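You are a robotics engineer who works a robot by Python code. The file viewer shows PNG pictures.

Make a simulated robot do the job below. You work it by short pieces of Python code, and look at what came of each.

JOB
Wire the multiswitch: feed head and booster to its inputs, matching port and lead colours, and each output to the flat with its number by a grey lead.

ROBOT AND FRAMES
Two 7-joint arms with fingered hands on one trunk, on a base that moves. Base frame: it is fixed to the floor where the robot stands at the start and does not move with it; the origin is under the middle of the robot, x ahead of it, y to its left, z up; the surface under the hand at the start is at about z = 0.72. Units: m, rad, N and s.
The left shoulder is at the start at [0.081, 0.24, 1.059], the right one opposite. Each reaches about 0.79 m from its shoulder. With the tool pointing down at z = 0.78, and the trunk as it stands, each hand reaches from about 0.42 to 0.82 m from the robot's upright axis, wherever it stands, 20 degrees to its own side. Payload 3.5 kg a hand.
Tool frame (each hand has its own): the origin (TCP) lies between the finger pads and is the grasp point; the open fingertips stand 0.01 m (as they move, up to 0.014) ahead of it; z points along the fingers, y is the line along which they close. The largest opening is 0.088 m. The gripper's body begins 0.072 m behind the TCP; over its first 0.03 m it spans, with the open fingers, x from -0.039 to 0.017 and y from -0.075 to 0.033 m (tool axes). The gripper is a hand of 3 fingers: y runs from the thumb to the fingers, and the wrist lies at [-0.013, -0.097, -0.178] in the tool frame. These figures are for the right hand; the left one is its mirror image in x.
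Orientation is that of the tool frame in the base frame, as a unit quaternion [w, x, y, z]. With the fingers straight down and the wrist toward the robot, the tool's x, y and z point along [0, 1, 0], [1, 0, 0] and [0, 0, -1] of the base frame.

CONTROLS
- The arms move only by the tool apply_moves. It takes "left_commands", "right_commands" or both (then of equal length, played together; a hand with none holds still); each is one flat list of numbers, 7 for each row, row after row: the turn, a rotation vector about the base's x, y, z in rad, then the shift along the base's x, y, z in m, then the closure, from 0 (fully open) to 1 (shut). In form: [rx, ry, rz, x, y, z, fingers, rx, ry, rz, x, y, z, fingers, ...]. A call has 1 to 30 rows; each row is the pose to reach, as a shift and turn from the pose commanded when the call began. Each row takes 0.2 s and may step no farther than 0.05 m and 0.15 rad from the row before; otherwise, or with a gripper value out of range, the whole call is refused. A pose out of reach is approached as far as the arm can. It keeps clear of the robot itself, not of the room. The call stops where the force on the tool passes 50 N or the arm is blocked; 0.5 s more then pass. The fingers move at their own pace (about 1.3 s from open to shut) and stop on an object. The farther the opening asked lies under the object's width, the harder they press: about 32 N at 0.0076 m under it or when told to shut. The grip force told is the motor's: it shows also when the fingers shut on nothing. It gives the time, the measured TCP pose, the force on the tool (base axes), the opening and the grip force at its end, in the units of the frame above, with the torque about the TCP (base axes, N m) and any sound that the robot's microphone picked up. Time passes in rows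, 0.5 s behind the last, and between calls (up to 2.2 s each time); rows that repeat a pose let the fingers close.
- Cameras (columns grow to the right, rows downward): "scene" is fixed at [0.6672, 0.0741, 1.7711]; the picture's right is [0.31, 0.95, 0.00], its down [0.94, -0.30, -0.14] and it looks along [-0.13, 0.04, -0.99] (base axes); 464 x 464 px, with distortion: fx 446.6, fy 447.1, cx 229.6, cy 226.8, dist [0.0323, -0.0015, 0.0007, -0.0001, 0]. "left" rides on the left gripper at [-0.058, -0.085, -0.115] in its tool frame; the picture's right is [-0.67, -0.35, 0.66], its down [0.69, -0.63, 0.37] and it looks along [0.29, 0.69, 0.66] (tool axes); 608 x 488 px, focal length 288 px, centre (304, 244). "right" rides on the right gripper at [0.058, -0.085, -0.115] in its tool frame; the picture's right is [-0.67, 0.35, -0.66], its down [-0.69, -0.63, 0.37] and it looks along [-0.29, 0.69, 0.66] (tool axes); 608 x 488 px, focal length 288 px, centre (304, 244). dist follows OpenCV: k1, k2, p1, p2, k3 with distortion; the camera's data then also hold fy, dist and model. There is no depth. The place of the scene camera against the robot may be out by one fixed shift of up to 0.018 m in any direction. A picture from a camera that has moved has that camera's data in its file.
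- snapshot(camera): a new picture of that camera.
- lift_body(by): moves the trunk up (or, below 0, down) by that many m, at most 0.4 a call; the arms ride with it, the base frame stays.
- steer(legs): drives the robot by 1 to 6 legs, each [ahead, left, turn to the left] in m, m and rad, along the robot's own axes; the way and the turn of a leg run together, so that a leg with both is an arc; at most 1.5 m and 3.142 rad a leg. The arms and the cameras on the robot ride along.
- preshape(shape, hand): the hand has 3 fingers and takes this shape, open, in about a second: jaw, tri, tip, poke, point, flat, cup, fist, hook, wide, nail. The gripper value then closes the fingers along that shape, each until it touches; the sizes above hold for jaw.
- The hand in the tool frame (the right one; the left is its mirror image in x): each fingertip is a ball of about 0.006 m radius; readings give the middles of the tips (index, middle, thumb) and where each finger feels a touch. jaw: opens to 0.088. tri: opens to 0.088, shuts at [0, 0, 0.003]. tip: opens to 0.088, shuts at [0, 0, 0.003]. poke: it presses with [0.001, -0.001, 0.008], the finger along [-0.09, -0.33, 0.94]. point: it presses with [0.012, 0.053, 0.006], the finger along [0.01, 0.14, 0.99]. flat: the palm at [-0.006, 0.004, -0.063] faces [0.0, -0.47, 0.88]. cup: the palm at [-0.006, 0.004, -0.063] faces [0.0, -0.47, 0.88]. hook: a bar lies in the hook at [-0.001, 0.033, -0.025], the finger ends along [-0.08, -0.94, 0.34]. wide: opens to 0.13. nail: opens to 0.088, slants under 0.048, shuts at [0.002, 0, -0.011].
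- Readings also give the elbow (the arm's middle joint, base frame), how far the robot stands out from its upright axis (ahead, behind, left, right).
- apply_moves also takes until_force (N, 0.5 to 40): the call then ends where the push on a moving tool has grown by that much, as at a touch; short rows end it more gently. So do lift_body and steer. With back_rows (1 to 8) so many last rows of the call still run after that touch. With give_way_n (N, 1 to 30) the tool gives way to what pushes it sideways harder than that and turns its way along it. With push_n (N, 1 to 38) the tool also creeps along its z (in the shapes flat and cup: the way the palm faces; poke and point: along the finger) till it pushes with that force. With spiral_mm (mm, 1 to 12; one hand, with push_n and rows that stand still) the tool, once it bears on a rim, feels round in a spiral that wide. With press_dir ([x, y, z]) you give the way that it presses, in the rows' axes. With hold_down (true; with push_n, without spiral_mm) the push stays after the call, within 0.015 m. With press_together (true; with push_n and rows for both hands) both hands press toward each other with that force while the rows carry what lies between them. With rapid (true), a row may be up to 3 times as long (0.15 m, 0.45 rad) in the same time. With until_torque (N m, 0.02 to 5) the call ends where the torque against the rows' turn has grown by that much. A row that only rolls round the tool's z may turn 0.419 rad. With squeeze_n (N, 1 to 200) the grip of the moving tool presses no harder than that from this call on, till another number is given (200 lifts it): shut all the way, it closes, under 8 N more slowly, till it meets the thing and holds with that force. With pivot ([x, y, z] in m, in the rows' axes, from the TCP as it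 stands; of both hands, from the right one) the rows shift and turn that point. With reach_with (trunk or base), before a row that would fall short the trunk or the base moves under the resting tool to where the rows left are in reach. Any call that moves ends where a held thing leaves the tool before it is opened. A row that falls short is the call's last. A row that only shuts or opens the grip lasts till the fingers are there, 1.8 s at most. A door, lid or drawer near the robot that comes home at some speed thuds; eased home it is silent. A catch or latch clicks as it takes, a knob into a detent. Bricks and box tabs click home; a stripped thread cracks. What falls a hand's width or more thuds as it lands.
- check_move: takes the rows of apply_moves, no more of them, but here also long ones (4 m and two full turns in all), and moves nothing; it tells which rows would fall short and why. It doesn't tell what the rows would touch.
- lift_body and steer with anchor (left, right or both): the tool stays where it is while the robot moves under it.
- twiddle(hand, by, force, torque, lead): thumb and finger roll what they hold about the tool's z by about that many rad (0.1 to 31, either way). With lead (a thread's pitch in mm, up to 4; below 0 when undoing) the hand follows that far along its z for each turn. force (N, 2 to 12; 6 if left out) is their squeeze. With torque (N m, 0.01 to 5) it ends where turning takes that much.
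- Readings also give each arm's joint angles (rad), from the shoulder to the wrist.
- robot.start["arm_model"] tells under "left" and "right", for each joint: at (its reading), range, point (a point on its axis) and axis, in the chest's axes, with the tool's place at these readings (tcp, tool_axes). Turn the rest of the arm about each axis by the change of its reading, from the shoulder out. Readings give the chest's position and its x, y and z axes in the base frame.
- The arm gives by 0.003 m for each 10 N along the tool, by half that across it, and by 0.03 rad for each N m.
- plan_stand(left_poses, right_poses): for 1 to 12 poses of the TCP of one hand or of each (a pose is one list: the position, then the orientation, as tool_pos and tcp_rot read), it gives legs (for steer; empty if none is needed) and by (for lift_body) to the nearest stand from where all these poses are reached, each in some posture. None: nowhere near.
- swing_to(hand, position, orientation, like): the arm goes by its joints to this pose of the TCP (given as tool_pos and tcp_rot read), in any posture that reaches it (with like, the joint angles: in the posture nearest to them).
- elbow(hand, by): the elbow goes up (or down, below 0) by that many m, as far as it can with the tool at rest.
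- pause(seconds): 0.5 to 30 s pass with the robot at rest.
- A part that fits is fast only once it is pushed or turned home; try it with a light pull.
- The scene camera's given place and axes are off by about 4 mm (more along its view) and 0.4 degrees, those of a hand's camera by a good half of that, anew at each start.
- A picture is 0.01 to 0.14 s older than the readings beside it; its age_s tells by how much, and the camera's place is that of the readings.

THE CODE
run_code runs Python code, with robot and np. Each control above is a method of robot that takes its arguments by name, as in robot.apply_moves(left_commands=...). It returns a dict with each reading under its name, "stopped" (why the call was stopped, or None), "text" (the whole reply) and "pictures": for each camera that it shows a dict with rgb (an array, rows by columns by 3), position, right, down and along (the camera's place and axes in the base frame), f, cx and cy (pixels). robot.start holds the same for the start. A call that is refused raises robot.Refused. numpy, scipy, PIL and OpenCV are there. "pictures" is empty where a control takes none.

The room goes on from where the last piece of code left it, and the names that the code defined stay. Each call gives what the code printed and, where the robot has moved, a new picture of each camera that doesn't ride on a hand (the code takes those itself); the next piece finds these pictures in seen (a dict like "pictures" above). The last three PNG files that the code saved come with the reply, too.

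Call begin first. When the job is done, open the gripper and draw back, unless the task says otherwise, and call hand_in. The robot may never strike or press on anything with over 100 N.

Request:
begin()

```text
The code runs in /workdir/runs/start0.
clock: 0.0
left_tool_pos: [0.4137, 0.377, 1.0427]
left_tcp_rot: [0.0, 0.707, 0.707, -0.002]
left_wrist_force: [0.2, -0.3, -0.6]
left_wrist_torque: [-0.03, -0.01, -0.02]
left_gripper_width: 0.0874
left_finger_force: 0.2
left_shape: jaw
left_fingertips: [[-0.0046, 0.0489, 0.0016], [0.0087, 0.0503, 0.0038], [0.0, -0.0496, 0.0009]]
left_joint angles: [-0.061, 1.637, 0.89, 2.189, 2.14, -1.798, 1.222]
left_elbow: [0.104, 0.5409, 1.0946]
right_tool_pos: [0.4678, 0.0105, 1.0203]
right_tcp_rot: [0.0, 0.708, 0.707, 0.001]
right_wrist_force: [0.0, 0.4, 0.0]
right_wrist_torque: [0.02, -0.01, 0.01]
right_gripper_width: 0.0876
right_finger_force: 0.1
right_shape: jaw
right_fingertips: [[0.0053, 0.0489, 0.0022], [-0.0091, 0.0503, 0.0026], [0.0003, -0.0497, 0.001]]
right_joint angles: [2.616, 0.761, -1.861, 1.998, -1.92, 1.328, -1.761]
right_elbow: [0.306, -0.2659, 1.3099]
trunk travel left (down, up): [-0.15, 0.305]
robot x, y, heading: [-0.0002, 0.0029, 0.002]
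stands out: [0.531, 0.234, 0.608, 0.329]
chest position: [0.0458, 0.0007, 1.0667]
chest axes: [[0.9696, -0.0004, -0.2448], [0.0, 1.0, -0.0015], [0.2448, 0.0015, 0.9696]]
at 0 s; pictures: scene
```

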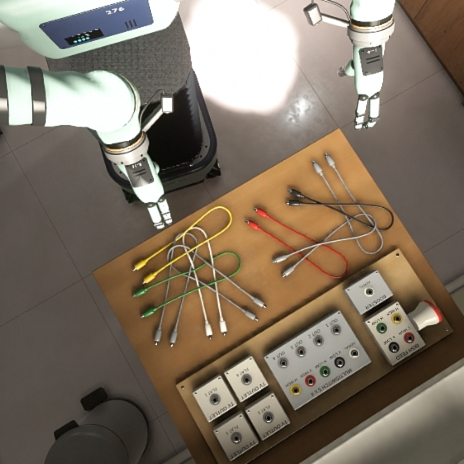

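```python
import json, cv2
from PIL import Image
print(robot.start.keys())
print(robot.start['arm_model'])
print(robot.start['text'])
p=robot.start['pictures']['scene']
print({k:v for k,v in p.items() if k!='rgb'})
def save(p,name,scale=1,crop=None):
    im=Image.fromarray(p['rgb'] if isinstance(p,dict) else p)
    if crop: im=im.crop(crop)
    if scale!=1: im=im.resize((int(im.width*scale),int(im.height*scale)),Image.LANCZOS)
    im.save(name)
save(p,'s.png',3,(70,110,464,464))
l=robot.snapshot(camera='left'); r=robot.snapshot(camera='right')
print(l.keys(), l['text'])
save(l['pictures']['left'],'l.png',1.5);save(r['pictures']['right'],'r.png',1.5)
```

```text
dict_keys(['stopped', 'text', 'clock', 'left_tool_pos', 'left_tcp_rot', 'left_wrist_force', 'left_wrist_torque', 'left_gripper_width', 'left_finger_force', 'left_shape', 'left_fingertips', 'left_joint angles', 'left_elbow', 'right_tool_pos', 'right_tcp_rot', 'right_wrist_force', 'right_wrist_torque', 'right_gripper_width', 'right_finger_force', 'right_shape', 'right_fingertips', 'right_joint angles', 'right_elbow', 'trunk travel left (down, up)', 'robot x, y, heading', 'stands out', 'chest position', 'chest axes', 'pictures', 'arm_model'])
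{'left': {'at': [-0.06178, 1.63729, 0.88994, 2.18917, 2.13908, -1.79821, 1.22103], 'range': [[-1.15192, 2.96706], [-0.40143, 2.56563], [-2.56563, 2.56563], [0.03491, 2.51327], [-2.86234, 2.86234], [-2.86234, 2.86234], [-3.00197, 3.00197]], 'point': [[0.0364, 0.1714, 0.0008], [0.0351, 0.2388, 0.001], [0.0338, 0.3289, 0.0071], [0.0501, 0.538, 0.0429], [0.1119, 0.5049, 0.1083], [0.2202, 0.386, 0.2176], [0.2631, 0.3861, 0.1832]], 'axis': [[0.0013, -0.9549, -0.2969], [0.9983, 0.0187, -0.0558], [0.0149, -0.9976, -0.0683], [0.7398, 0.0569, -0.6704], [-0.5567, 0.6113, -0.5625], [-0.899, -0.2968, -0.322], [-0.7799, -0.0018, 0.6258]], 'slides': [False, False, False, False, False, False, False], 'tcp': [0.3579, 0.3738, 0.0691], 'tool_axes': [[-0.0007, 1.0, 0.002], [0.9692, 0.0002, 0.2462], [0.2462, 0.0021, -0.9692]]}, 'right': {'at': [2.61677, 0.76096, -1.86052, 1.9984, -1.92056, 1.32872, -1.76139], 'range': [[-1.15192, 2.96706], [-0.40143, 2.56563], [-2.56563, 2.56563], [0.03491, 2.51327], [-2.86234, 2.86234], [-2.86234, 2.86234], [-3.00197, 3.00197]], 'point': [[0.0365, -0.1746, 0.0003], [0.0464, -0.2311, 0.0358], [0.0867, -0.2489, 0.1146], [0.194, -0.2648, 0.2977], [0.2327, -0.178, 0.2841], [0.2782, -0.0053, 0.2075], [0.3211, -0.0052, 0.1731]], 'axis': [[-0.0006, -0.9558, 0.2941], [0.867, -0.147, -0.4761], [0.4461, -0.197, 0.8731], [-0.7674, 0.4179, 0.4864], [0.2341, 0.8887, -0.3941], [-0.1408, 0.1671, -0.9758], [0.7806, 0.0009, -0.625]], 'slides': [False, False, False, False, False, False, False], 'tcp': [0.4161, 0.0077, 0.0592], 'tool_axes': [[0.0012, 1.0, 0.003], [0.969, -0.0019, 0.2473], [0.2473, 0.0026, -0.9689]]}}
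clock: 0.0
left_tool_pos: [0.4137, 0.377, 1.0427]
left_tcp_rot: [0.0, 0.707, 0.707, -0.002]
left_wrist_force: [0.2, -0.3, -0.6]
left_wrist_torque: [-0.03, -0.01, -0.02]
left_gripper_width: 0.0874
left_finger_force: 0.2
left_shape: jaw
left_fingertips: [[-0.0046, 0.0489, 0.0016], [0.0087, 0.0503, 0.0038], [0.0, -0.0496, 0.0009]]
left_joint angles: [-0.061, 1.637, 0.89, 2.189, 2.14, -1.798, 1.222]
left_elbow: [0.104, 0.5409, 1.0946]
right_tool_pos: [0.4678, 0.0105, 1.0203]
right_tcp_rot: [0.0, 0.708, 0.707, 0.001]
right_wrist_force: [0.0, 0.4, 0.0]
right_wrist_torque: [0.02, -0.01, 0.01]
right_gripper_width: 0.0876
right_finger_force: 0.1
right_shape: jaw
right_fingertips: [[0.0053, 0.0489, 0.0022], [-0.0091, 0.0503, 0.0026], [0.0003, -0.0497, 0.001]]
right_joint angles: [2.616, 0.761, -1.861, 1.998, -1.92, 1.328, -1.761]
right_elbow: [0.306, -0.2659, 1.3099]
trunk travel left (down, up): [-0.15, 0.305]
robot x, y, heading: [-0.0002, 0.0029, 0.002]
stands out: [0.531, 0.234, 0.608, 0.329]
chest position: [0.0458, 0.0007, 1.0667]
chest axes: [[0.9696, -0.0004, -0.2448], [0.0, 1.0, -0.0015], [0.2448, 0.0015, 0.9696]]
{'position': array([0.6672, 0.0741, 1.7711]), 'right': array([0.3078, 0.9515, 0.    ]), 'down': array([ 0.9428, -0.3049, -0.135 ]), 'along': array([-0.1284,  0.0415, -0.9909]), 'f': 446.6, 'cx': 229.6, 'cy': 226.8, 'fy': 447.1, 'dist': array([ 0.0323, -0.0015,  0.0007, -0.0001,  0.    ]), 'model': 'radial', 'age_s': 0.041}
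dict_keys(['stopped', 'text', 'taken', 'pictures']) taken
at 0 s; pictures: s.png, l.png, r.png
```

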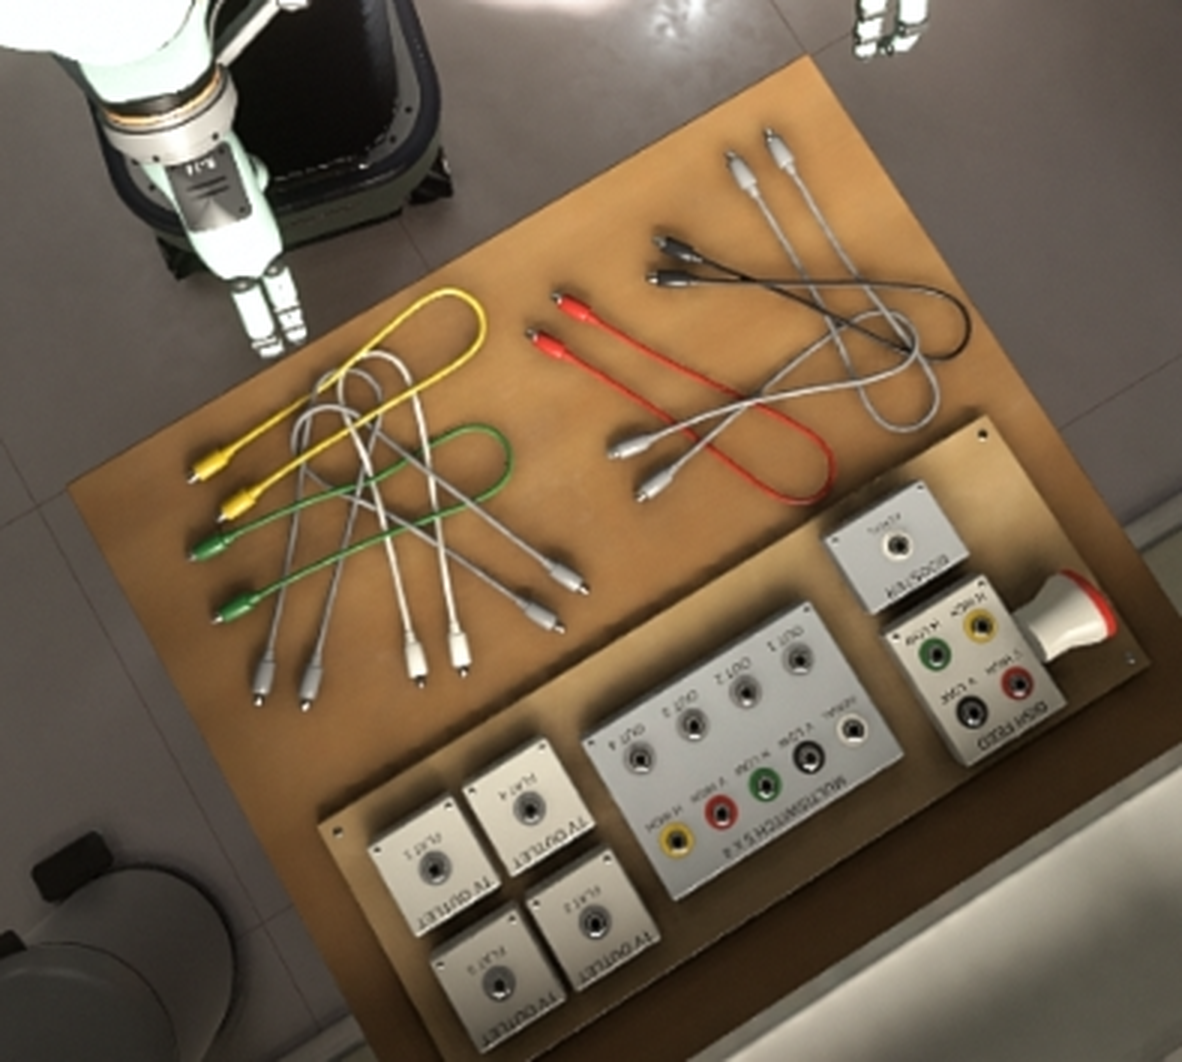

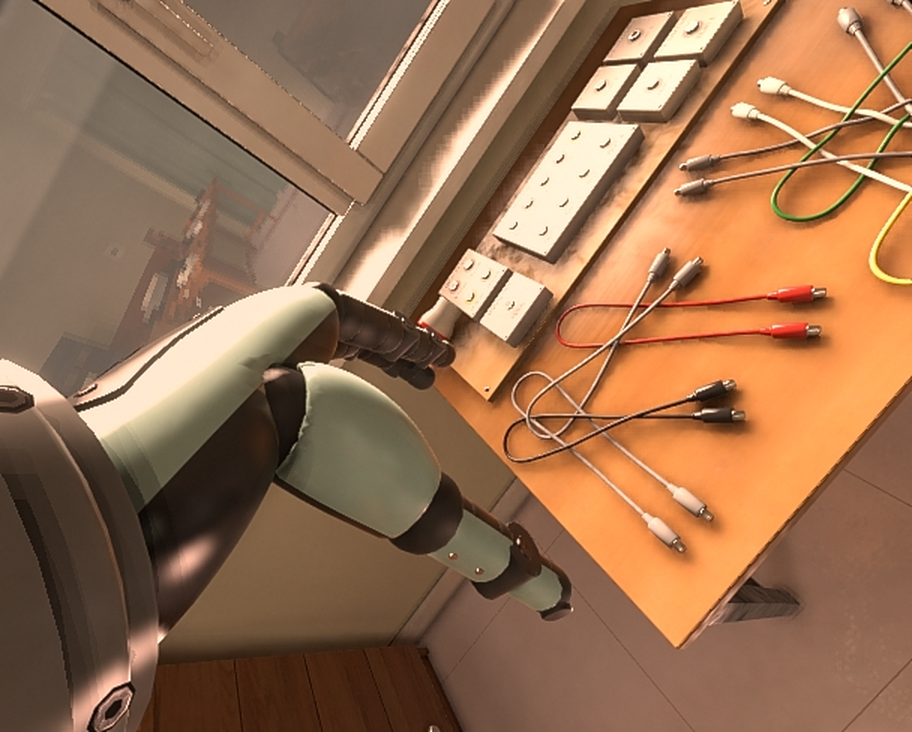

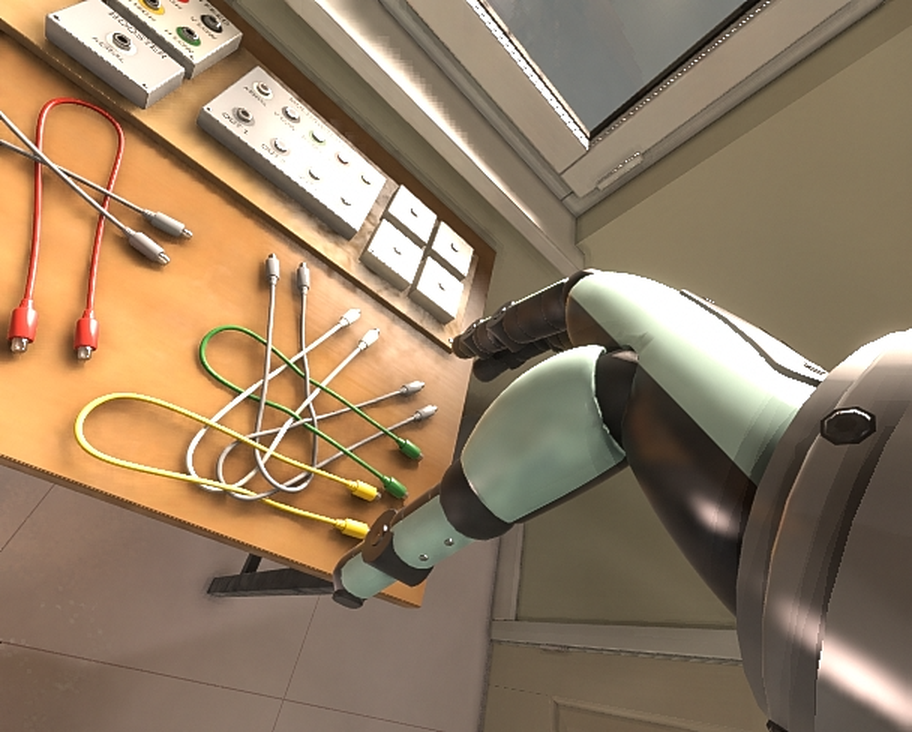

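```python
import time
from scipy.spatial.transform import Rotation as Rot
np.set_printoptions(precision=4,suppress=True,linewidth=160)
def ray(p,u,v):
    K=np.array([[p['f'],0,p['cx']],[0,p.get('fy',p['f']),p['cy']],[0,0,1]])
    if 'dist' in p:
        x,y=cv2.undistortPoints(np.array([[[u,v]]],float),K,np.array(p['dist'],float))[0,0]
    else:
        x,y=(u-p['cx'])/p['f'],(v-p['cy'])/p['f']
    d=np.array(p['along'])+x*np.array(p['right'])+y*np.array(p['down'])
    return np.array(p['position']),d/np.linalg.norm(d)
def p2w(p,u,v,z):
    o,d=ray(p,u,v); return o+d*(z-o[2])/d[2]
def w2p(p,X):
    X=np.asarray(X,float)-p['position']
    x=X@p['right']; y=X@p['down']; z=X@p['along']
    x=x/z;y=y/z
    if 'dist' in p:
        k1,k2,p1,p2,k3=p['dist']; r2=x*x+y*y; g=1+k1*r2+k2*r2**2+k3*r2**3
        x,y=x*g+2*p1*x*y+p2*(r2+2*x*x), y*g+p1*(r2+2*y*y)+2*p2*x*y
    return np.stack([p['f']*x+p['cx'],p.get('fy',p['f'])*y+p['cy']],-1)
def tri(obs):
    A=np.zeros((3,3));b=np.zeros(3)
    for p,u,v in obs:
        o,d=ray(p,u,v); M=np.eye(3)-np.outer(d,d); A+=M;b+=M@o
    X=np.linalg.solve(A,b)
    return X,[np.round(w2p(p,X)-[u,v],1).tolist() for p,u,v in obs]
S0=p; L0=l['pictures']['left']; R0=r['pictures']['right']
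print({k:v for k,v in R0.items() if k!='rgb'})
def s3(u,v): return (70+u/3,110+v/3)
print('out1',tri([(S0,*s3(799,659)),(R0,243/1.5,115/1.5)]))
print('booster',tri([(S0,*s3(897,545)),(R0,122/1.5,40/1.5),(L0,513/1.5,305/1.5)]))
print('red plug',tri([(S0,*s3(575,309)),(R0,23/1.5,325/1.5),(L0,790/1.5,331/1.5)]))
print('corner',tri([(S0,*s3(808,56)),(L0,676/1.5,647/1.5)]))
print('corner',tri([(S0,*s3(67,487)),(R0,420/1.5,603/1.5)]))
for n,uv in dict(o1=(799,659),o4=(640,759),aer=(852,729),hh=(677,840),f1=(436,867),f3=(499,984),f4=(530,807),f2=(594,921),boo=(897,545),dvh=(1017,683),dvl=(971,712),dhh=(981,625),dhl=(935,654)).items():
    print(n,p2w(S0,*s3(*uv),0.77))
```

```text
{'position': array([0.3823, 0.0702, 1.1352]), 'right': array([ 0.3463, -0.6708,  0.6558]), 'down': array([-0.6313, -0.6838, -0.366 ]), 'along': array([ 0.6938, -0.2873, -0.6603]), 'f': 287.7, 'cx': 304.0, 'cy': 244.0, 'age_s': 0.047}
out1 (array([0.8245, 0.2798, 0.7537]), [[3.1, -2.4], [4.8, 4.1]])
booster (array([0.7662, 0.378 , 0.7519]), [[2.5, -3.4], [5.8, 8.7], [-2.5, -1.4]])
red plug (array([0.5165, 0.2078, 0.7163]), [[1.7, -3.1], [9.3, 5.1], [-4.0, -0.3]])
corner (array([0.3699, 0.4688, 0.6688]), [[1.2, -0.3], [2.2, -0.8]])
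corner (array([ 0.5333, -0.2238,  0.696 ]), [[1.3, 0.5], [0.9, 2.0]])
o1 [0.8248 0.2683 0.77  ]
o4 [0.8559 0.1353 0.77  ]
aer [0.8827 0.2878 0.77  ]
hh [0.9166 0.1423 0.77  ]
f1 [ 0.8813 -0.0272  0.77  ]
f3 [ 0.9692 -0.0086  0.77  ]
f4 [0.8631 0.0494 0.77  ]
f2 [0.9502 0.0683 0.77  ]
boo [0.7697 0.3647 0.77  ]
dvh [0.8884 0.4123 0.77  ]
dvl [0.8975 0.3734 0.77  ]
dhh [0.8422 0.4025 0.77  ]
dhl [0.8514 0.3634 0.77  ]
at 0 s; pictures: none, as the robot has not moved
```

```python
ST=dict(robot.start)
def upd(r):
    for k,v in r.items():
        if k!='pictures': ST[k]=v
    return r
def q2R(q): return Rot.from_quat([q[1],q[2],q[3],q[0]]).as_matrix()
def R2q(R):
    q=Rot.from_matrix(R).as_quat(); return [float(q[3]),float(q[0]),float(q[1]),float(q[2])]
def pose(h): return np.array(ST[h+'_tool_pos'],float),q2R(ST[h+'_tcp_rot'])
GR={'left':0.,'right':0.}
def Rax(ax,deg):
    ax={'x':[1,0,0],'y':[0,1,0],'z':[0,0,1]}[ax] if isinstance(ax,str) else ax
    ax=np.array(ax,float); return Rot.from_rotvec(ax/np.linalg.norm(ax)*np.radians(deg)).as_matrix()
RD=np.array([[0,1,0],[1,0,0],[0,0,-1.]]).T
def mkrows(h,P,R,g,step=0.03,astep=0.12,n=None):
    p0,R0_=pose(h)
    dp=(np.zeros(3) if P is None else np.array(P,float)-p0)
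    rv=np.zeros(3) if R is None else Rot.from_matrix(R@R0_.T).as_rotvec()
    if n is None: n=max(1,int(np.ceil(max(np.linalg.norm(dp)/step,np.linalg.norm(rv)/astep))))
    return [list(rv*(i+1)/n)+list(dp*(i+1)/n)+[g] for i in range(n)]
def flat(rows): return [float(x) for r_ in rows for x in r_]
def show(h):
    P,R=pose(h)
    print(h,'pos',P,'z',R[:,2],'y',R[:,1],'F',ST[h+'_wrist_force'],'w',ST[h+'_gripper_width'],'gf',ST[h+'_finger_force'],'stop',ST['stopped'])
def go(h,P=None,R=None,g=None,step=0.03,astep=0.12,hold=0,quiet=False,**kw):
    if g is not None: GR[h]=g
    for it in range(6):
        rows=mkrows(h,P,R,GR[h],step,astep)
        last=len(rows)+hold<=30
        rows=(rows+[rows[-1]]*hold)[:30]
        r=upd(robot.apply_moves(**{h+'_commands':flat(rows)},**kw))
        if last or r['stopped']: break
    if not quiet: show(h)
    return r
def chk(h,P,R):
    rows=mkrows(h,P,R,GR[h],n=5)
    return robot.check_move(**{h+'_commands':flat(rows)})['text']
def snap(c): return robot.snapshot(camera=c)['pictures'][c]
r=go('right',[0.55,0.05,0.90],RD)
print(r['text'])
print(r['pictures'].keys())
R1=snap('right'); L1=snap('left')
save(R1,'r.png',2); save(L1,'l.png',2)
```

```text
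right pos [0.549  0.0496 0.9024] z [-0.0014 -0.0014 -1.    ] y [ 1.     -0.0014 -0.0014] F [0.1, -0.3, -0.6] w 0.0877 gf 0.0 stop None
clock: 2.4
left_tool_pos: [0.4137, 0.377, 1.0429]
left_tcp_rot: [0.0, 0.707, 0.707, -0.002]
left_wrist_force: [0.2, 0.8, 0.0]
left_wrist_torque: [0.0, -0.01, -0.01]
left_gripper_width: 0.0874
left_finger_force: 0.1
left_shape: jaw
left_fingertips: [[-0.0046, 0.0489, 0.0016], [0.0087, 0.0503, 0.0038], [0.0, -0.0496, 0.0009]]
left_joint angles: [-0.061, 1.639, 0.892, 2.189, 2.142, -1.799, 1.222]
left_elbow: [0.104, 0.5409, 1.0946]
right_tool_pos: [0.549, 0.0496, 0.9024]
right_tcp_rot: [0.0, 0.708, 0.707, -0.001]
right_wrist_force: [0.1, -0.3, -0.6]
right_wrist_torque: [0.01, 0.04, 0.0]
right_gripper_width: 0.0877
right_finger_force: 0.0
right_shape: jaw
right_fingertips: [[0.0053, 0.0489, 0.0022], [-0.0091, 0.0503, 0.0026], [0.0003, -0.0497, 0.001]]
right_joint angles: [2.327, 0.494, -1.953, 1.677, -2.1, 1.169, -1.67]
right_elbow: [0.372, -0.2011, 1.2229]
right joints allow a turn about the tool's z of: [0.873, -0.873]
trunk travel left (down, up): [-0.15, 0.305]
robot x, y, heading: [-0.0002, 0.0029, 0.002]
stands out: [0.613, 0.234, 0.609, 0.293]
chest position: [0.0462, 0.0009, 1.0667]
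chest axes: [[0.9695, -0.0004, -0.2451], [0.0, 1.0, -0.0017], [0.2451, 0.0017, 0.9695]]
dict_keys([])
at 2 s; pictures: scene, r.png, l.png
```

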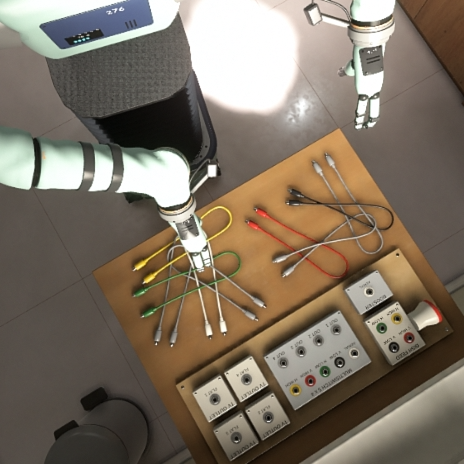

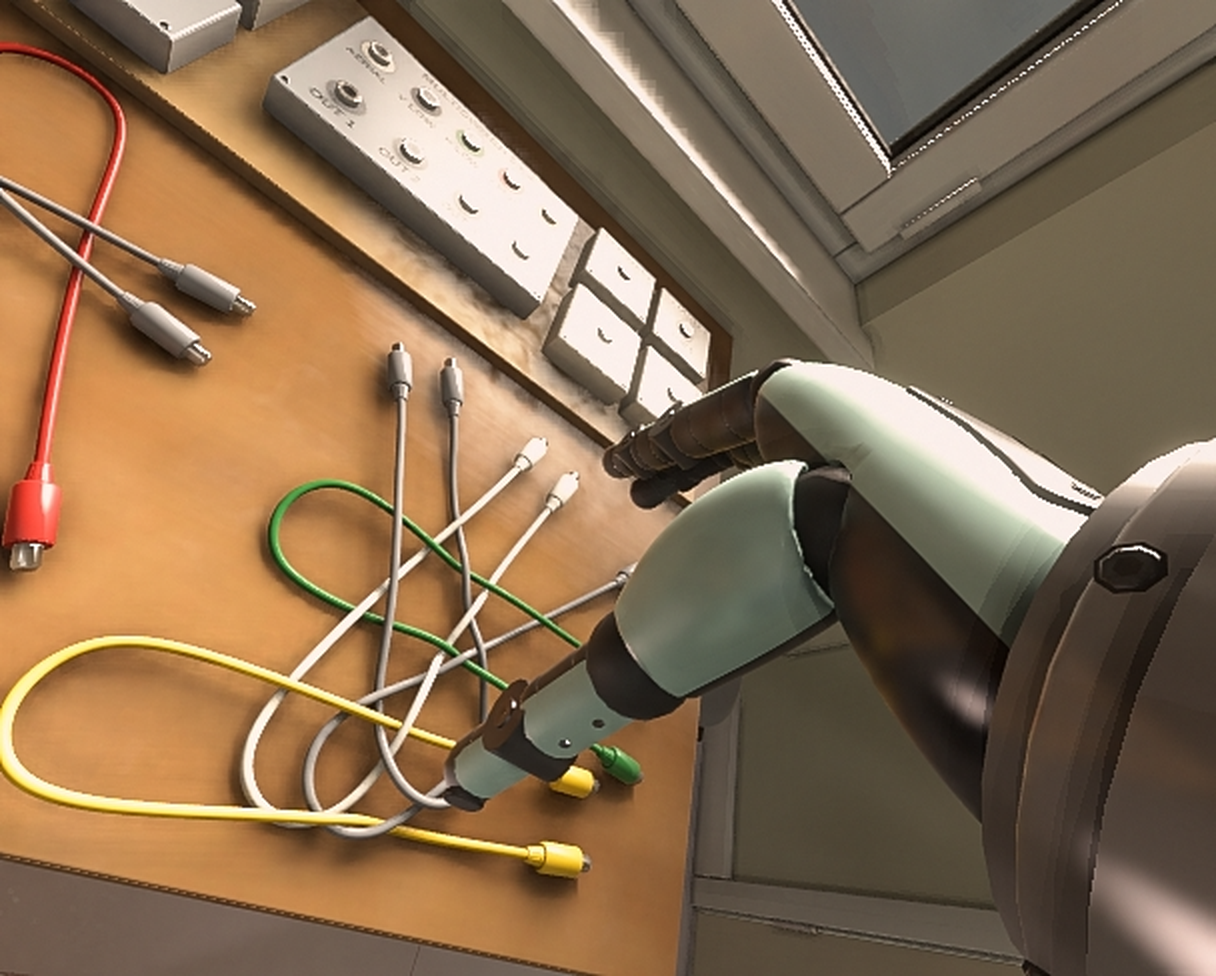

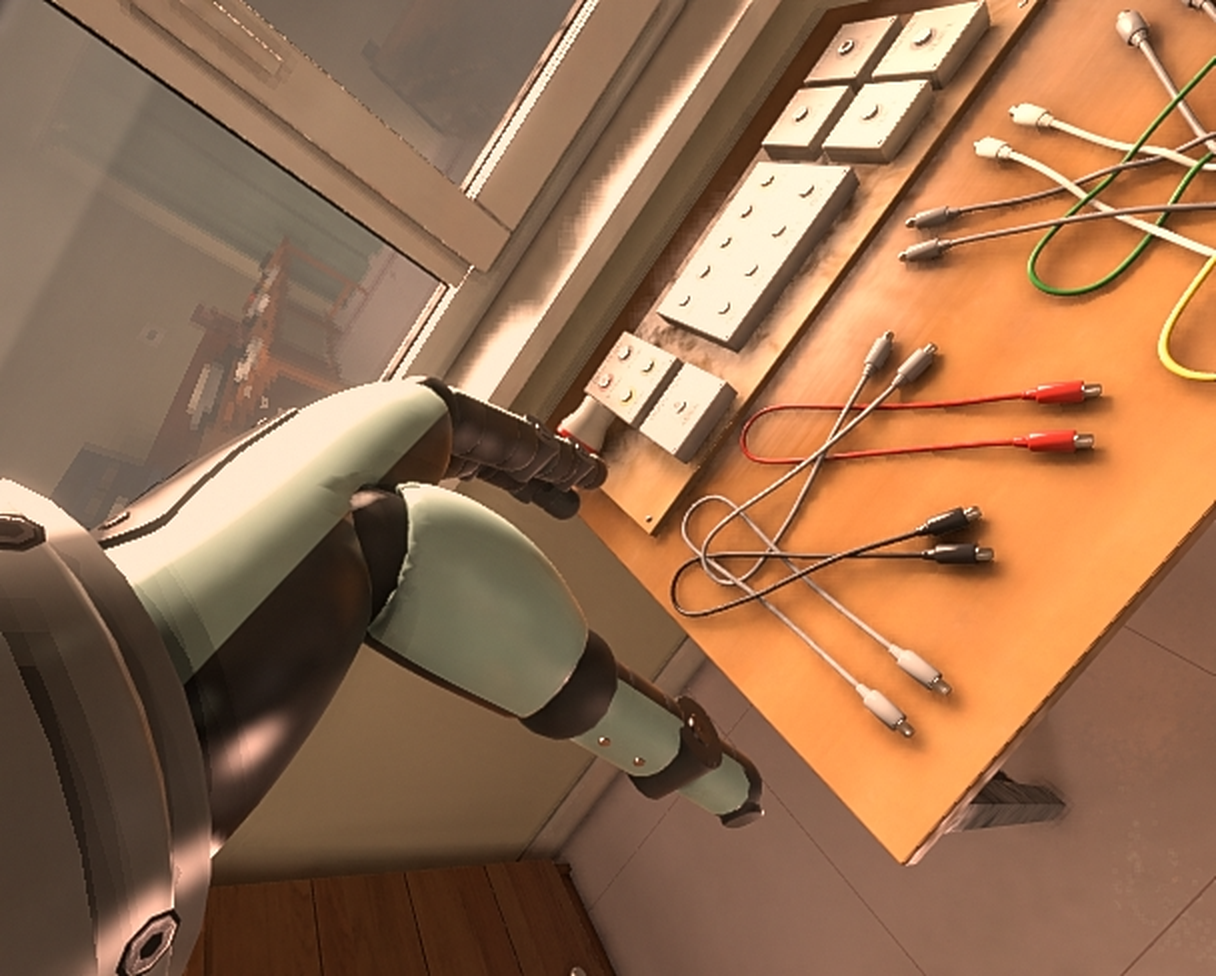

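```python
AM=robot.start['arm_model']
def rotm(a,t):
    K=np.array([[0,-a[2],a[1]],[a[2],0,-a[0]],[-a[1],a[0],0]]); return np.eye(3)+np.sin(t)*K+(1-np.cos(t))*K@K
MOD={}
for h in ['left','right']:
    m=AM[h]; ax=np.array(m['axis']); ax/=np.linalg.norm(ax,axis=1)[:,None]
    U,_,V=np.linalg.svd(np.array(m['tool_axes']).T)
    MOD[h]=dict(at=np.array(m['at']),rng=np.array(m['range']),pt=np.array(m['point']),ax=ax,tcp=np.array(m['tcp']),R=U@V)
def chest():
    U,_,V=np.linalg.svd(np.array(ST['chest axes']).T); return np.array(ST['chest position']),U@V
def fk(h,q,ch=None):
    m=MOD[h]; c,C=ch or chest()
    R=C.copy(); t=c.copy(); pts=[];axs=[]
    for i in range(7):
        pts.append(R@m['pt'][i]+t); axs.append(R@m['ax'][i])
        Ri=rotm(m['ax'][i],q[i]-m['at'][i]); ti=m['pt'][i]-Ri@m['pt'][i]
        t=R@ti+t; R=R@Ri
    return R@m['tcp']+t,R@m['R'],np.array(pts),np.array(axs)
for h in ['left','right']:
    P,R,pts,axs=fk(h,ST[h+'_joint angles']); print(P,pose(h)[0],Rot.from_matrix(R@pose(h)[1].T).as_rotvec()); print(pts); print((pts-P)@R); print(axs@R)
for uv in [(125,200),(165,190),(218,175),(200,100),(130,45)]:
    print(uv,[p2w(S0,*uv,z)[:2] for z in (0.1,0.25,0.4)])
# table corners at z=.72
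for uv in [s3(808,56),s3(67,487),s3(385,1060),s3(1182,640),s3(318,822),s3(985,413),s3(1150,665),s3(780,1030),s3(1182,800)]:
    print(p2w(S0,*uv,0.72))
P=[0.6,0.2,0.8]
print(robot.check_move(right_commands=[0,0,0,0.3,0.1,-0.1,0])['text'])
```

```text
[0.4099 0.3741 1.0463] [0.4137 0.377  1.0429] [ 0.0029 -0.0047 -0.0009]
[[0.0817 0.1723 1.0583]
 [0.0805 0.2397 1.0587]
 [0.0808 0.3298 1.0649]
 [0.1055 0.5389 1.0956]
 [0.1812 0.5057 1.1441]
 [0.3127 0.3868 1.2239]
 [0.3459 0.3867 1.1801]]
[[-0.2021 -0.3281 -0.0126]
 [-0.1347 -0.3293 -0.013 ]
 [-0.0446 -0.3291 -0.0192]
 [ 0.1645 -0.3045 -0.0499]
 [ 0.1314 -0.2286 -0.0982]
 [ 0.0126 -0.0969 -0.1778]
 [ 0.0126 -0.0638 -0.1339]]
[[-0.9555 -0.0712  0.2863]
 [ 0.0188  0.9538  0.2999]
 [-0.9976 -0.0022  0.0697]
 [ 0.0567  0.5536  0.8308]
 [ 0.6111 -0.6773  0.4097]
 [-0.296  -0.9509  0.0903]
 [-0.     -0.6019 -0.7986]]
[0.546  0.0472 0.9044] [0.549  0.0496 0.9024] [ 0.0023 -0.0034  0.0007]
[[ 0.0817 -0.1737  1.0583]
 [ 0.1035 -0.2312  1.086 ]
 [ 0.1814 -0.2299  1.1317]
 [ 0.371  -0.2029  1.2244]
 [ 0.4133 -0.1249  1.1876]
 [ 0.4487  0.0344  1.082 ]
 [ 0.4818  0.0344  1.0382]]
[[-0.2211 -0.4639 -0.155 ]
 [-0.2785 -0.4419 -0.1827]
 [-0.2771 -0.364  -0.2283]
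 [-0.2499 -0.1741 -0.3205]
 [-0.1719 -0.132  -0.2836]
 [-0.0127 -0.0969 -0.1778]
 [-0.0127 -0.0639 -0.1339]]
[[-0.955   0.0728 -0.2877]
 [-0.2155  0.4961  0.8411]
 [ 0.016   0.863  -0.5049]
 [ 0.5642 -0.4247 -0.708 ]
 [ 0.8192  0.1805  0.5444]
 [ 0.0857 -0.3872  0.918 ]
 [-0.      0.6018  0.7986]]
(125, 200) [array([ 0.2306, -0.2025]), array([ 0.2697, -0.1777]), array([ 0.3089, -0.1529])]
(165, 190) [array([ 0.2401, -0.0469]), array([ 0.2784, -0.036 ]), array([ 0.3167, -0.0252])]
(218, 175) [array([0.2464, 0.1634]), array([0.2841, 0.1554]), array([0.3219, 0.1474])]
(200, 100) [array([-0.0617,  0.1879]), array([0.0037, 0.1777]), array([0.0691, 0.1675])]
(130, 45) [array([-0.3639, -0.0082]), array([-0.2713, -0.0008]), array([-0.1788,  0.0066])]
[0.3836 0.4473 0.72  ]
[ 0.5343 -0.2197  0.72  ]
[ 1.0079 -0.1082  0.72  ]
[0.9072 0.5594 0.72  ]
[ 0.8339 -0.1069  0.72  ]
[0.7    0.4802 0.72  ]
[0.9172 0.5294 0.72  ]
[1.077  0.1738 0.72  ]
[1.0155 0.5146 0.72  ]
right hand would fall short: row 1 (row 1: the arm is stretched; short by 0.166 m and 0.0 rad; no clear posture reaches the last pose from here; it does with the base 0.2 m ahead and 0.0 to the left and the trunk moved by -0.15; with reach_with the robot looks for a place from which the rows are in reach)
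right fingertips at the last pose, as now bent (base frame): [[0.897, 0.154, 0.799], [0.898, 0.14, 0.798], [0.798, 0.149, 0.8]]
at 2 s; pictures: scene
```

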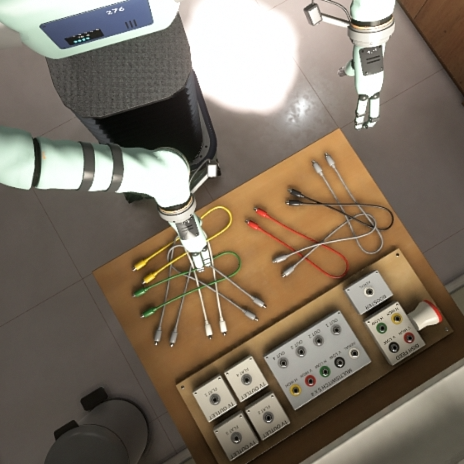

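```python
def ik(h,P,R,q0,ch=None,it=60):
    q=np.array(q0,float); lo,hi=MOD[h]['rng'].T; ch=ch or chest()
    for i in range(it):
        p_,R_,pts,axs=fk(h,q,ch)
        e=np.r_[P-p_,0.3*Rot.from_matrix(R@R_.T).as_rotvec()]
        if np.linalg.norm(e)<3e-4: return q,True
        J=np.vstack([np.cross(axs,p_-pts).T,0.3*axs.T])
        dq=J.T@np.linalg.solve(J@J.T+1e-3*np.eye(6),e)
        sat=((q<=lo+1e-6)&(dq<0))|((q>=hi-1e-6)&(dq>0))
        if sat.any():
            J[:,sat]=0; dq=J.T@np.linalg.solve(J@J.T+1e-3*np.eye(6),e)
        dq*=min(1,0.5/max(1e-9,np.abs(dq).max()))
        q=np.clip(q+dq,lo,hi)
    return q,False
Rl=Rax('z',-95)@RD
print(chk('left',[0.33,0.50,0.90],Rl))
```

```text
left hand would fall short: row 5 (row 5: joint 5 at its end (1 is at the shoulder); short by 0.025 m and 0.209 rad; another posture of the arm reaches the last pose; with reach_with the robot looks for a place from which the rows are in reach)
left fingertips at the last pose, as now bent (base frame): [[0.319, 0.451, 0.9], [0.333, 0.448, 0.899], [0.333, 0.549, 0.901]]
at 2 s; pictures: scene
```

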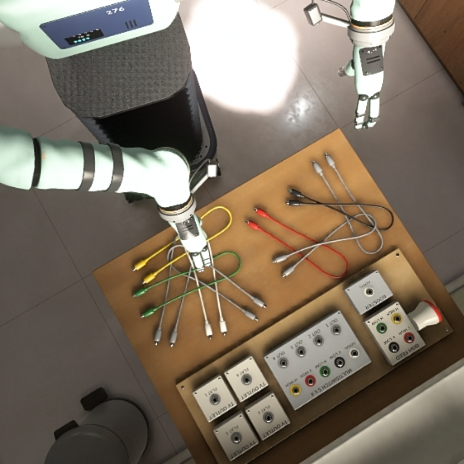

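```python
Rl=Rax('z',-70)@RD
print(chk('left',[0.36,0.42,0.95],Rl))
go('left',[0.36,0.42,0.95],Rl)
L2=snap('left'); save(L2,'l.png',2)
```

```text
every row is in reach
left fingertips at the last pose, as now bent (base frame): [[0.371, 0.371, 0.95], [0.384, 0.375, 0.949], [0.341, 0.466, 0.951]]
left pos [0.3591 0.4193 0.951 ] z [-0.0039 -0.0007 -1.    ] y [ 0.3466 -0.938  -0.0007] F [0.1, -0.5, 0.5] w 0.0874 gf 0.0 stop None
at 6 s; pictures: scene, l.png
```

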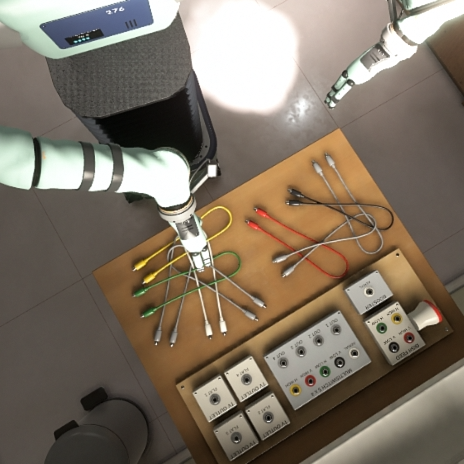

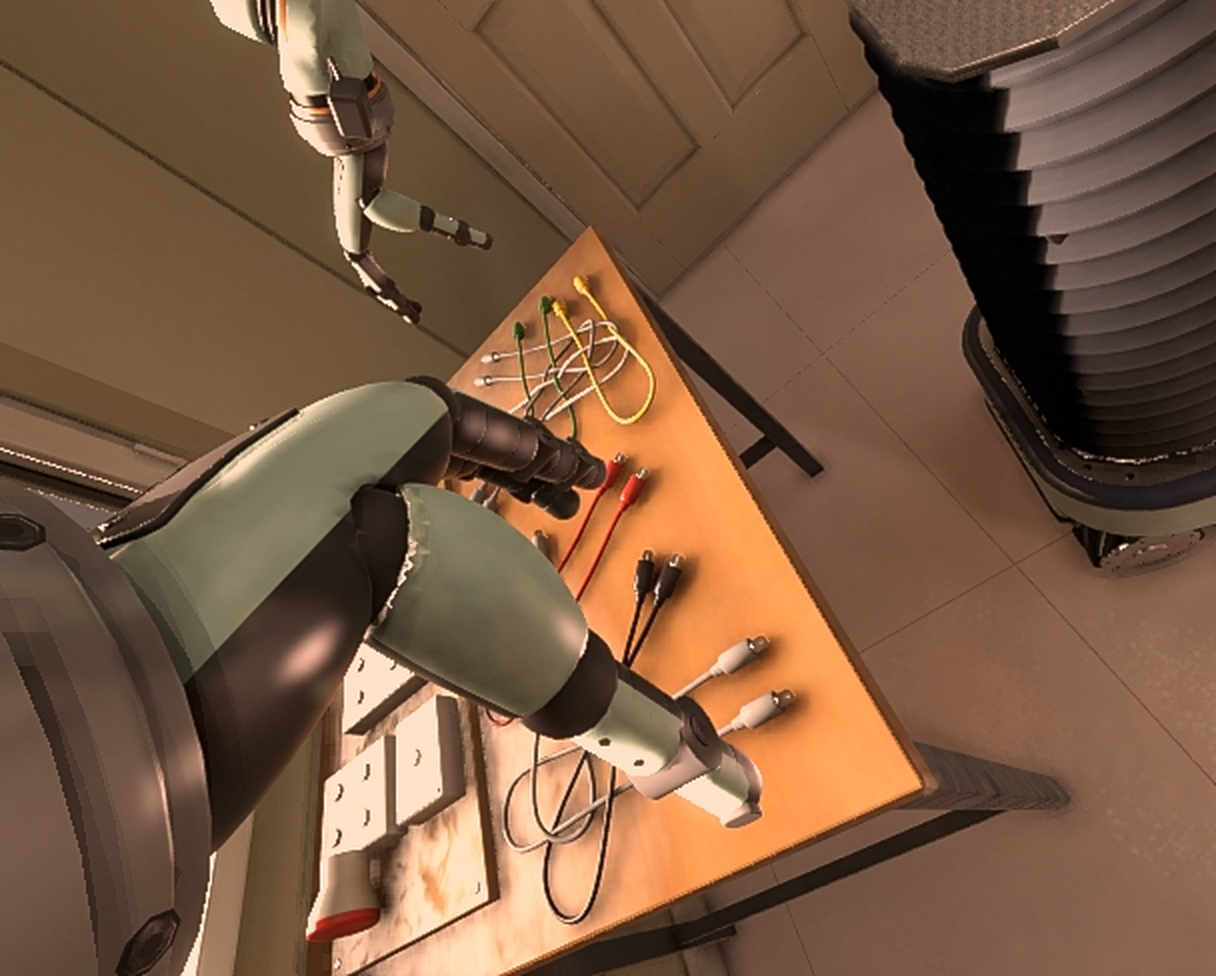

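```python
S1=seen['scene']
save(S1,'s.png',4,(20,20,260,260))
print('corner L',tri([(L2,922/2,795/2),(L0,676/1.5,645/1.5),(S0,*s3(808,56))]))
print('corner L',tri([(L2,922/2,795/2),(L0,676/1.5,645/1.5)]))
print('corner R',tri([(L2,590/2,227/2),(R0,420/1.5,603/1.5)]))
for z in (0.75,0.8,0.85,0.9):
    print(z,p2w(L2,950/2,80/2,z),p2w(L2,850/2,15/2,z),p2w(S1,183,85,z),p2w(S1,85,122,z))
```

```text
corner L (array([0.3728, 0.4616, 0.6871]), [[1.8, 1.1], [0.8, -3.7], [0.7, -1.0]])
corner L (array([0.3692, 0.4608, 0.7029]), [[0.6, -0.5], [-0.6, -0.4]])
corner R (array([ 0.5239, -0.2056,  0.7197]), [[-0.8, 0.7], [-0.5, 2.0]])
0.75 [0.1763 0.0431 0.75  ] [ 0.1938 -0.1194  0.75  ] [0.1734 0.1161 0.75  ] [ 0.1908 -0.1323  0.75  ]
0.8 [0.1916 0.1121 0.8   ] [ 0.2064 -0.0247  0.8   ] [0.1976 0.114  0.8   ] [ 0.2141 -0.1222  0.8   ]
0.85 [0.207  0.1812 0.85  ] [0.2189 0.07   0.85  ] [0.2217 0.1119 0.85  ] [ 0.2375 -0.1121  0.85  ]
0.9 [0.2223 0.2502 0.9   ] [0.2315 0.1647 0.9   ] [0.2459 0.1099 0.9   ] [ 0.2608 -0.102   0.9   ]
at 6 s; pictures: s.png
```

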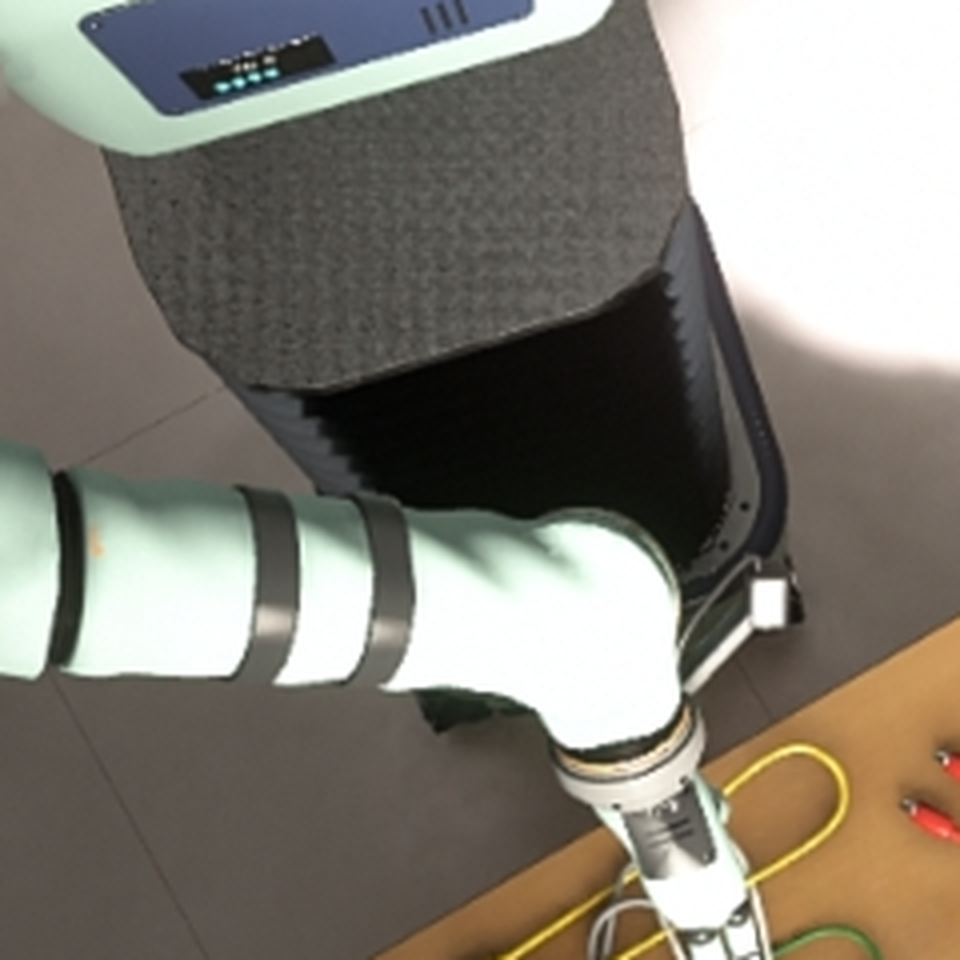

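```python
go('left',[0.42,0.33,1.0],Rax('z',-20)@RD)
go('right',[0.47,-0.10,1.0],RD)
r=upd(robot.steer(legs=[[0,0,0.22],[0.19,0,0]])); print(r['text'])
```

```text
left pos [0.4198 0.3301 1.0016] z [ 0.0049  0.0034 -1.    ] y [ 0.9375 -0.348   0.0034] F [-0.2, -0.1, 0.1] w 0.0874 gf 0.1 stop None
right pos [ 0.4705 -0.1009  0.9992] z [ 0.0014  0.0014 -1.    ] y [ 1.     -0.      0.0014] F [-0.1, 0.5, -0.2] w 0.0877 gf 0.1 stop None
clock: 12.5
left_tool_pos: [0.5203, 0.4539, 1.0016]
left_tcp_rot: [-0.001, 0.754, 0.656, 0.004]
left_wrist_force: [-0.2, 0.3, -0.1]
left_wrist_torque: [0.03, -0.01, -0.01]
left_gripper_width: 0.0874
left_finger_force: 0.1
left_shape: jaw
left_fingertips: [[-0.0046, 0.0489, 0.0016], [0.0087, 0.0503, 0.0038], [0.0, -0.0496, 0.0009]]
left_joint angles: [0.145, 1.567, 0.59, 2.257, 2.096, -1.613, 0.885]
left_elbow: [0.185, 0.5929, 1.0678]
right_tool_pos: [0.6637, 0.0455, 0.9988]
right_tcp_rot: [0.001, 0.626, 0.78, -0.001]
right_wrist_force: [-1.0, -0.3, -0.6]
right_wrist_torque: [0.0, 0.0, -0.01]
right_gripper_width: 0.0877
right_finger_force: 0.0
right_shape: jaw
right_fingertips: [[0.0053, 0.0489, 0.0022], [-0.0091, 0.0503, 0.0026], [0.0003, -0.0497, 0.001]]
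right_joint angles: [2.609, 1.103, -2.019, 2.25, -2.049, 1.241, -1.803]
right_elbow: [0.5378, -0.2519, 1.2929]
trunk travel left (down, up): [-0.15, 0.304]
robot x, y, heading: [0.1841, 0.0395, 0.219]
stands out: [0.534, 0.254, 0.608, 0.434]
chest position: [0.2285, 0.0515, 1.0667]
chest axes: [[0.9465, 0.2107, -0.2446], [-0.2175, 0.9761, -0.001], [0.2385, 0.0542, 0.9696]]
at 13 s; pictures: scene
```

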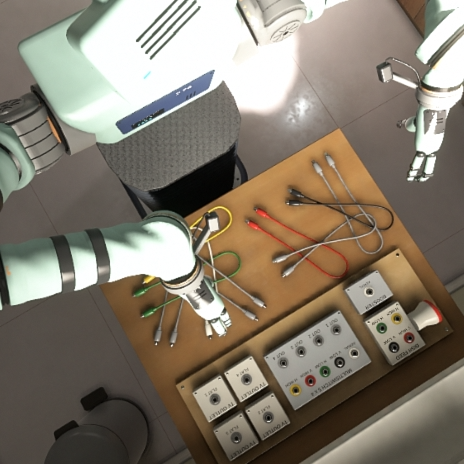

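```python
TH=0.22
RT=Rax('z',np.degrees(TH))
def T(u,v,z): return RT@np.array([u,v,z])
def Ti(P): return RT.T@np.asarray(P,float)
Z=np.array([0,0,1.])
def hd(deg): return RT@np.array([np.cos(np.radians(deg)),np.sin(np.radians(deg)),0])
SG={'right':-1,'left':1}
def Rins(h,th,phi):
    d=hd(phi); c,s=np.cos(np.radians(th)),np.sin(np.radians(th))
    z=c*d-s*Z; x=-SG[h]*(s*d+c*Z); return np.array([x,np.cross(z,x),z]).T
def Rpick(h,th,phi,rev=False):
    a=hd(phi); c,s=np.cos(np.radians(th)),np.sin(np.radians(th))
    z=s*a-c*Z; x=SG[h]*(c*a+s*Z)*(-1 if rev else 1); return np.array([x,np.cross(z,x),z]).T
rng_=np.random.default_rng(0)
def sols(h,P,R,n=12,ch=None):
    out=[]; lo,hi=MOD[h]['rng'].T
    for i in range(n):
        q,ok=ik(h,P,R,rng_.uniform(lo,hi)*0.8+0.1*(lo+hi),ch,it=50)
        if ok:
            pts=fk(h,q,ch)[2]; out.append((min((q-lo).min(),(hi-q).min()),q,Ti(pts[3])))
    return sorted(out,key=lambda t:-t[0])
t0=time.time()
for name,P in [('hh',T(.925,-.063,.79)),('f3',T(.944,-.22,.79)),('o1',T(.864,.08,.79))]:
    for phi in (-30,0,30,60,90,120):
        s=sols('right',P,Rins('right',40,phi))
        print(name,phi,len(s),*(s[0] if s else []))
print(time.time()-t0)
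for phi in range(-180,180,30):
    s=sols('right',T(.62,-.1,.73),Rpick('right',40,phi))
    print('pick',phi,len(s),*(s[0] if s else []))
```

```text
hh -30 0
hh 0 10 0.3272560077669905 [ 1.4129 -0.0742 -0.5654  0.4676  2.2154  1.6679 -0.95  ] [ 0.5463 -0.1237  0.9493]
hh 30 10 0.49131547371457873 [ 1.0371  0.0899 -0.3855  1.126  -0.0436 -1.3174  2.45  ] [ 0.5116 -0.2059  0.8616]
hh 60 6 0.8388506205317698 [ 1.1821  0.554  -0.9122  1.1983  0.543  -0.7837  2.1631] [ 0.5453 -0.3178  0.9233]
hh 90 10 0.7554480487053054 [ 1.3377  0.5677 -1.0644  0.7904  2.0864 -0.524   0.4192] [ 0.5668 -0.3064  0.962 ]
hh 120 0
f3 -30 0
f3 0 10 0.6155251925465626 [ 1.1369  0.2607 -0.4396  0.9412  2.2468  1.6292 -1.1859] [ 0.5395 -0.2457  0.894 ]
f3 30 10 0.7654736501709241 [ 0.9241  0.364  -0.2476  1.2309  0.1587 -1.1377  2.1744] [ 0.5004 -0.2981  0.8557]
f3 60 10 0.9166451796899373 [ 0.942   0.5152 -0.212   1.097   0.8886 -0.7987  1.2143] [ 0.5043 -0.3398  0.8769]
f3 90 0
f3 120 0
o1 -30 0
o1 0 0
o1 30 9 0.2917260077320689 [ 1.9052  0.0381 -2.09    0.9834  1.2684 -1.3296 -2.7102] [ 0.5704 -0.1128  1.057 ]
o1 60 10 0.5129084686206988 [ 1.0551  0.1115 -0.6458  1.232   0.2257 -1.0961  2.1655] [ 0.5128 -0.2053  0.863 ]
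o1 90 7 0.7881832519798151 [ 1.2792  0.3868 -0.9904  1.0702  1.0815 -0.5431  1.3643] [ 0.5601 -0.2608  0.9299]
o1 120 0
1.6237778663635254
pick -180 2 0.3916035364047028 [ 1.678   0.3362 -1.8178  1.1178 -2.1964  2.4707 -1.6835] [ 0.5906 -0.2116  1.0198]
pick -150 0
pick -120 11 0.34462080953312535 [ 1.8459  0.2682 -1.9906  1.6043 -2.5177  2.1966 -1.8736] [ 0.5911 -0.1793  1.0614]
pick -90 10 0.3784297425794764 [ 0.4652 -0.023  -0.7203  1.8839  0.068  -2.4183  1.1776] [ 0.3558 -0.2034  0.7679]
pick -60 7 0.37858510342510376 [ 0.1981 -0.0007 -0.6351  2.1347 -0.1683 -1.7126  0.2916] [ 0.2791 -0.2212  0.7558]
pick -30 10 0.24103473276167753 [ 0.0681  0.043  -0.4318  2.2722  0.2778 -1.4004 -0.4683] [ 0.243  -0.2417  0.7567]
pick 0 7 0.2560603423233614 [ 0.3918  0.77   -0.6388  2.2572  0.8157 -1.0438 -0.4664] [ 0.3521 -0.4297  0.8332]
pick 30 8 0.44563186649963793 [ 0.5355  0.9069 -0.6415  2.0676 -2.0397  0.9826  1.303 ] [ 0.3895 -0.4533  0.8728]
pick 60 9 0.6947661812201886 [ 0.6408  0.7391 -0.5234  1.7866  2.1676 -1.63   -1.6804] [ 0.4231 -0.412   0.8536]
pick 90 9 1.0144038453719435 [ 1.071   0.8213 -1.023   1.4989 -1.6527  1.801  -0.0798] [ 0.5107 -0.3964  0.9315]
pick 120 7 0.8348026730861668 [ 1.5661  0.6721 -1.7308  1.239  -1.3656  1.9182 -0.7078] [ 0.5802 -0.317   1.0198]
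pick 150 6 0.6173936041690435 [ 1.7116  0.4377 -1.9482  1.0836 -1.583   2.1745 -1.242 ] [ 0.5939 -0.2399  1.0357]
at 13 s; pictures: none, as the robot has not moved
```

```python
def show(h):
    P,R=pose(h)
    print(h,'T',Ti(P),'F',np.round(Ti(ST[h+'_wrist_force']),1),'w',ST[h+'_gripper_width'],'gf',ST[h+'_finger_force'],'q',np.round(ST[h+'_joint angles'],2),'el',np.round(Ti(ST[h+'_elbow']),2),'stop',ST['stopped'])
def chk(h,P,R):
    rows=mkrows(h,P,R,GR[h],n=8)
    return robot.check_move(**{h+'_commands':flat(rows)})['text'].split('\n')[0]
VIEWS=[]
def view(h):
    p=snap(h); p=dict(p); p['hand']=h; p['tool']=pose(h); VIEWS.append(p); return p
P=T(0.85,-0.17,0.88); R=Rins('right',45,50)
print(chk('right',P,R))
go('right',P,R)
v=view('right'); save(v,'r.png',2)
```

```text
right hand would fall short: row 8 (row 8: joint 5 at its end (1 is at the shoulder); short by 0.011 m and 0.052 rad; another posture of the arm reaches the last pose; with reach_with the robot looks for a place from which the rows are in reach)
right T [ 0.8428 -0.1691  0.8858] F [0.2 0.9 0. ] w 0.0876 gf 0.1 q [ 1.9   1.16 -1.88  1.88 -2.86  0.96 -0.69] el [ 0.53 -0.41  1.14] stop None
at 15 s; pictures: scene, r.png
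```

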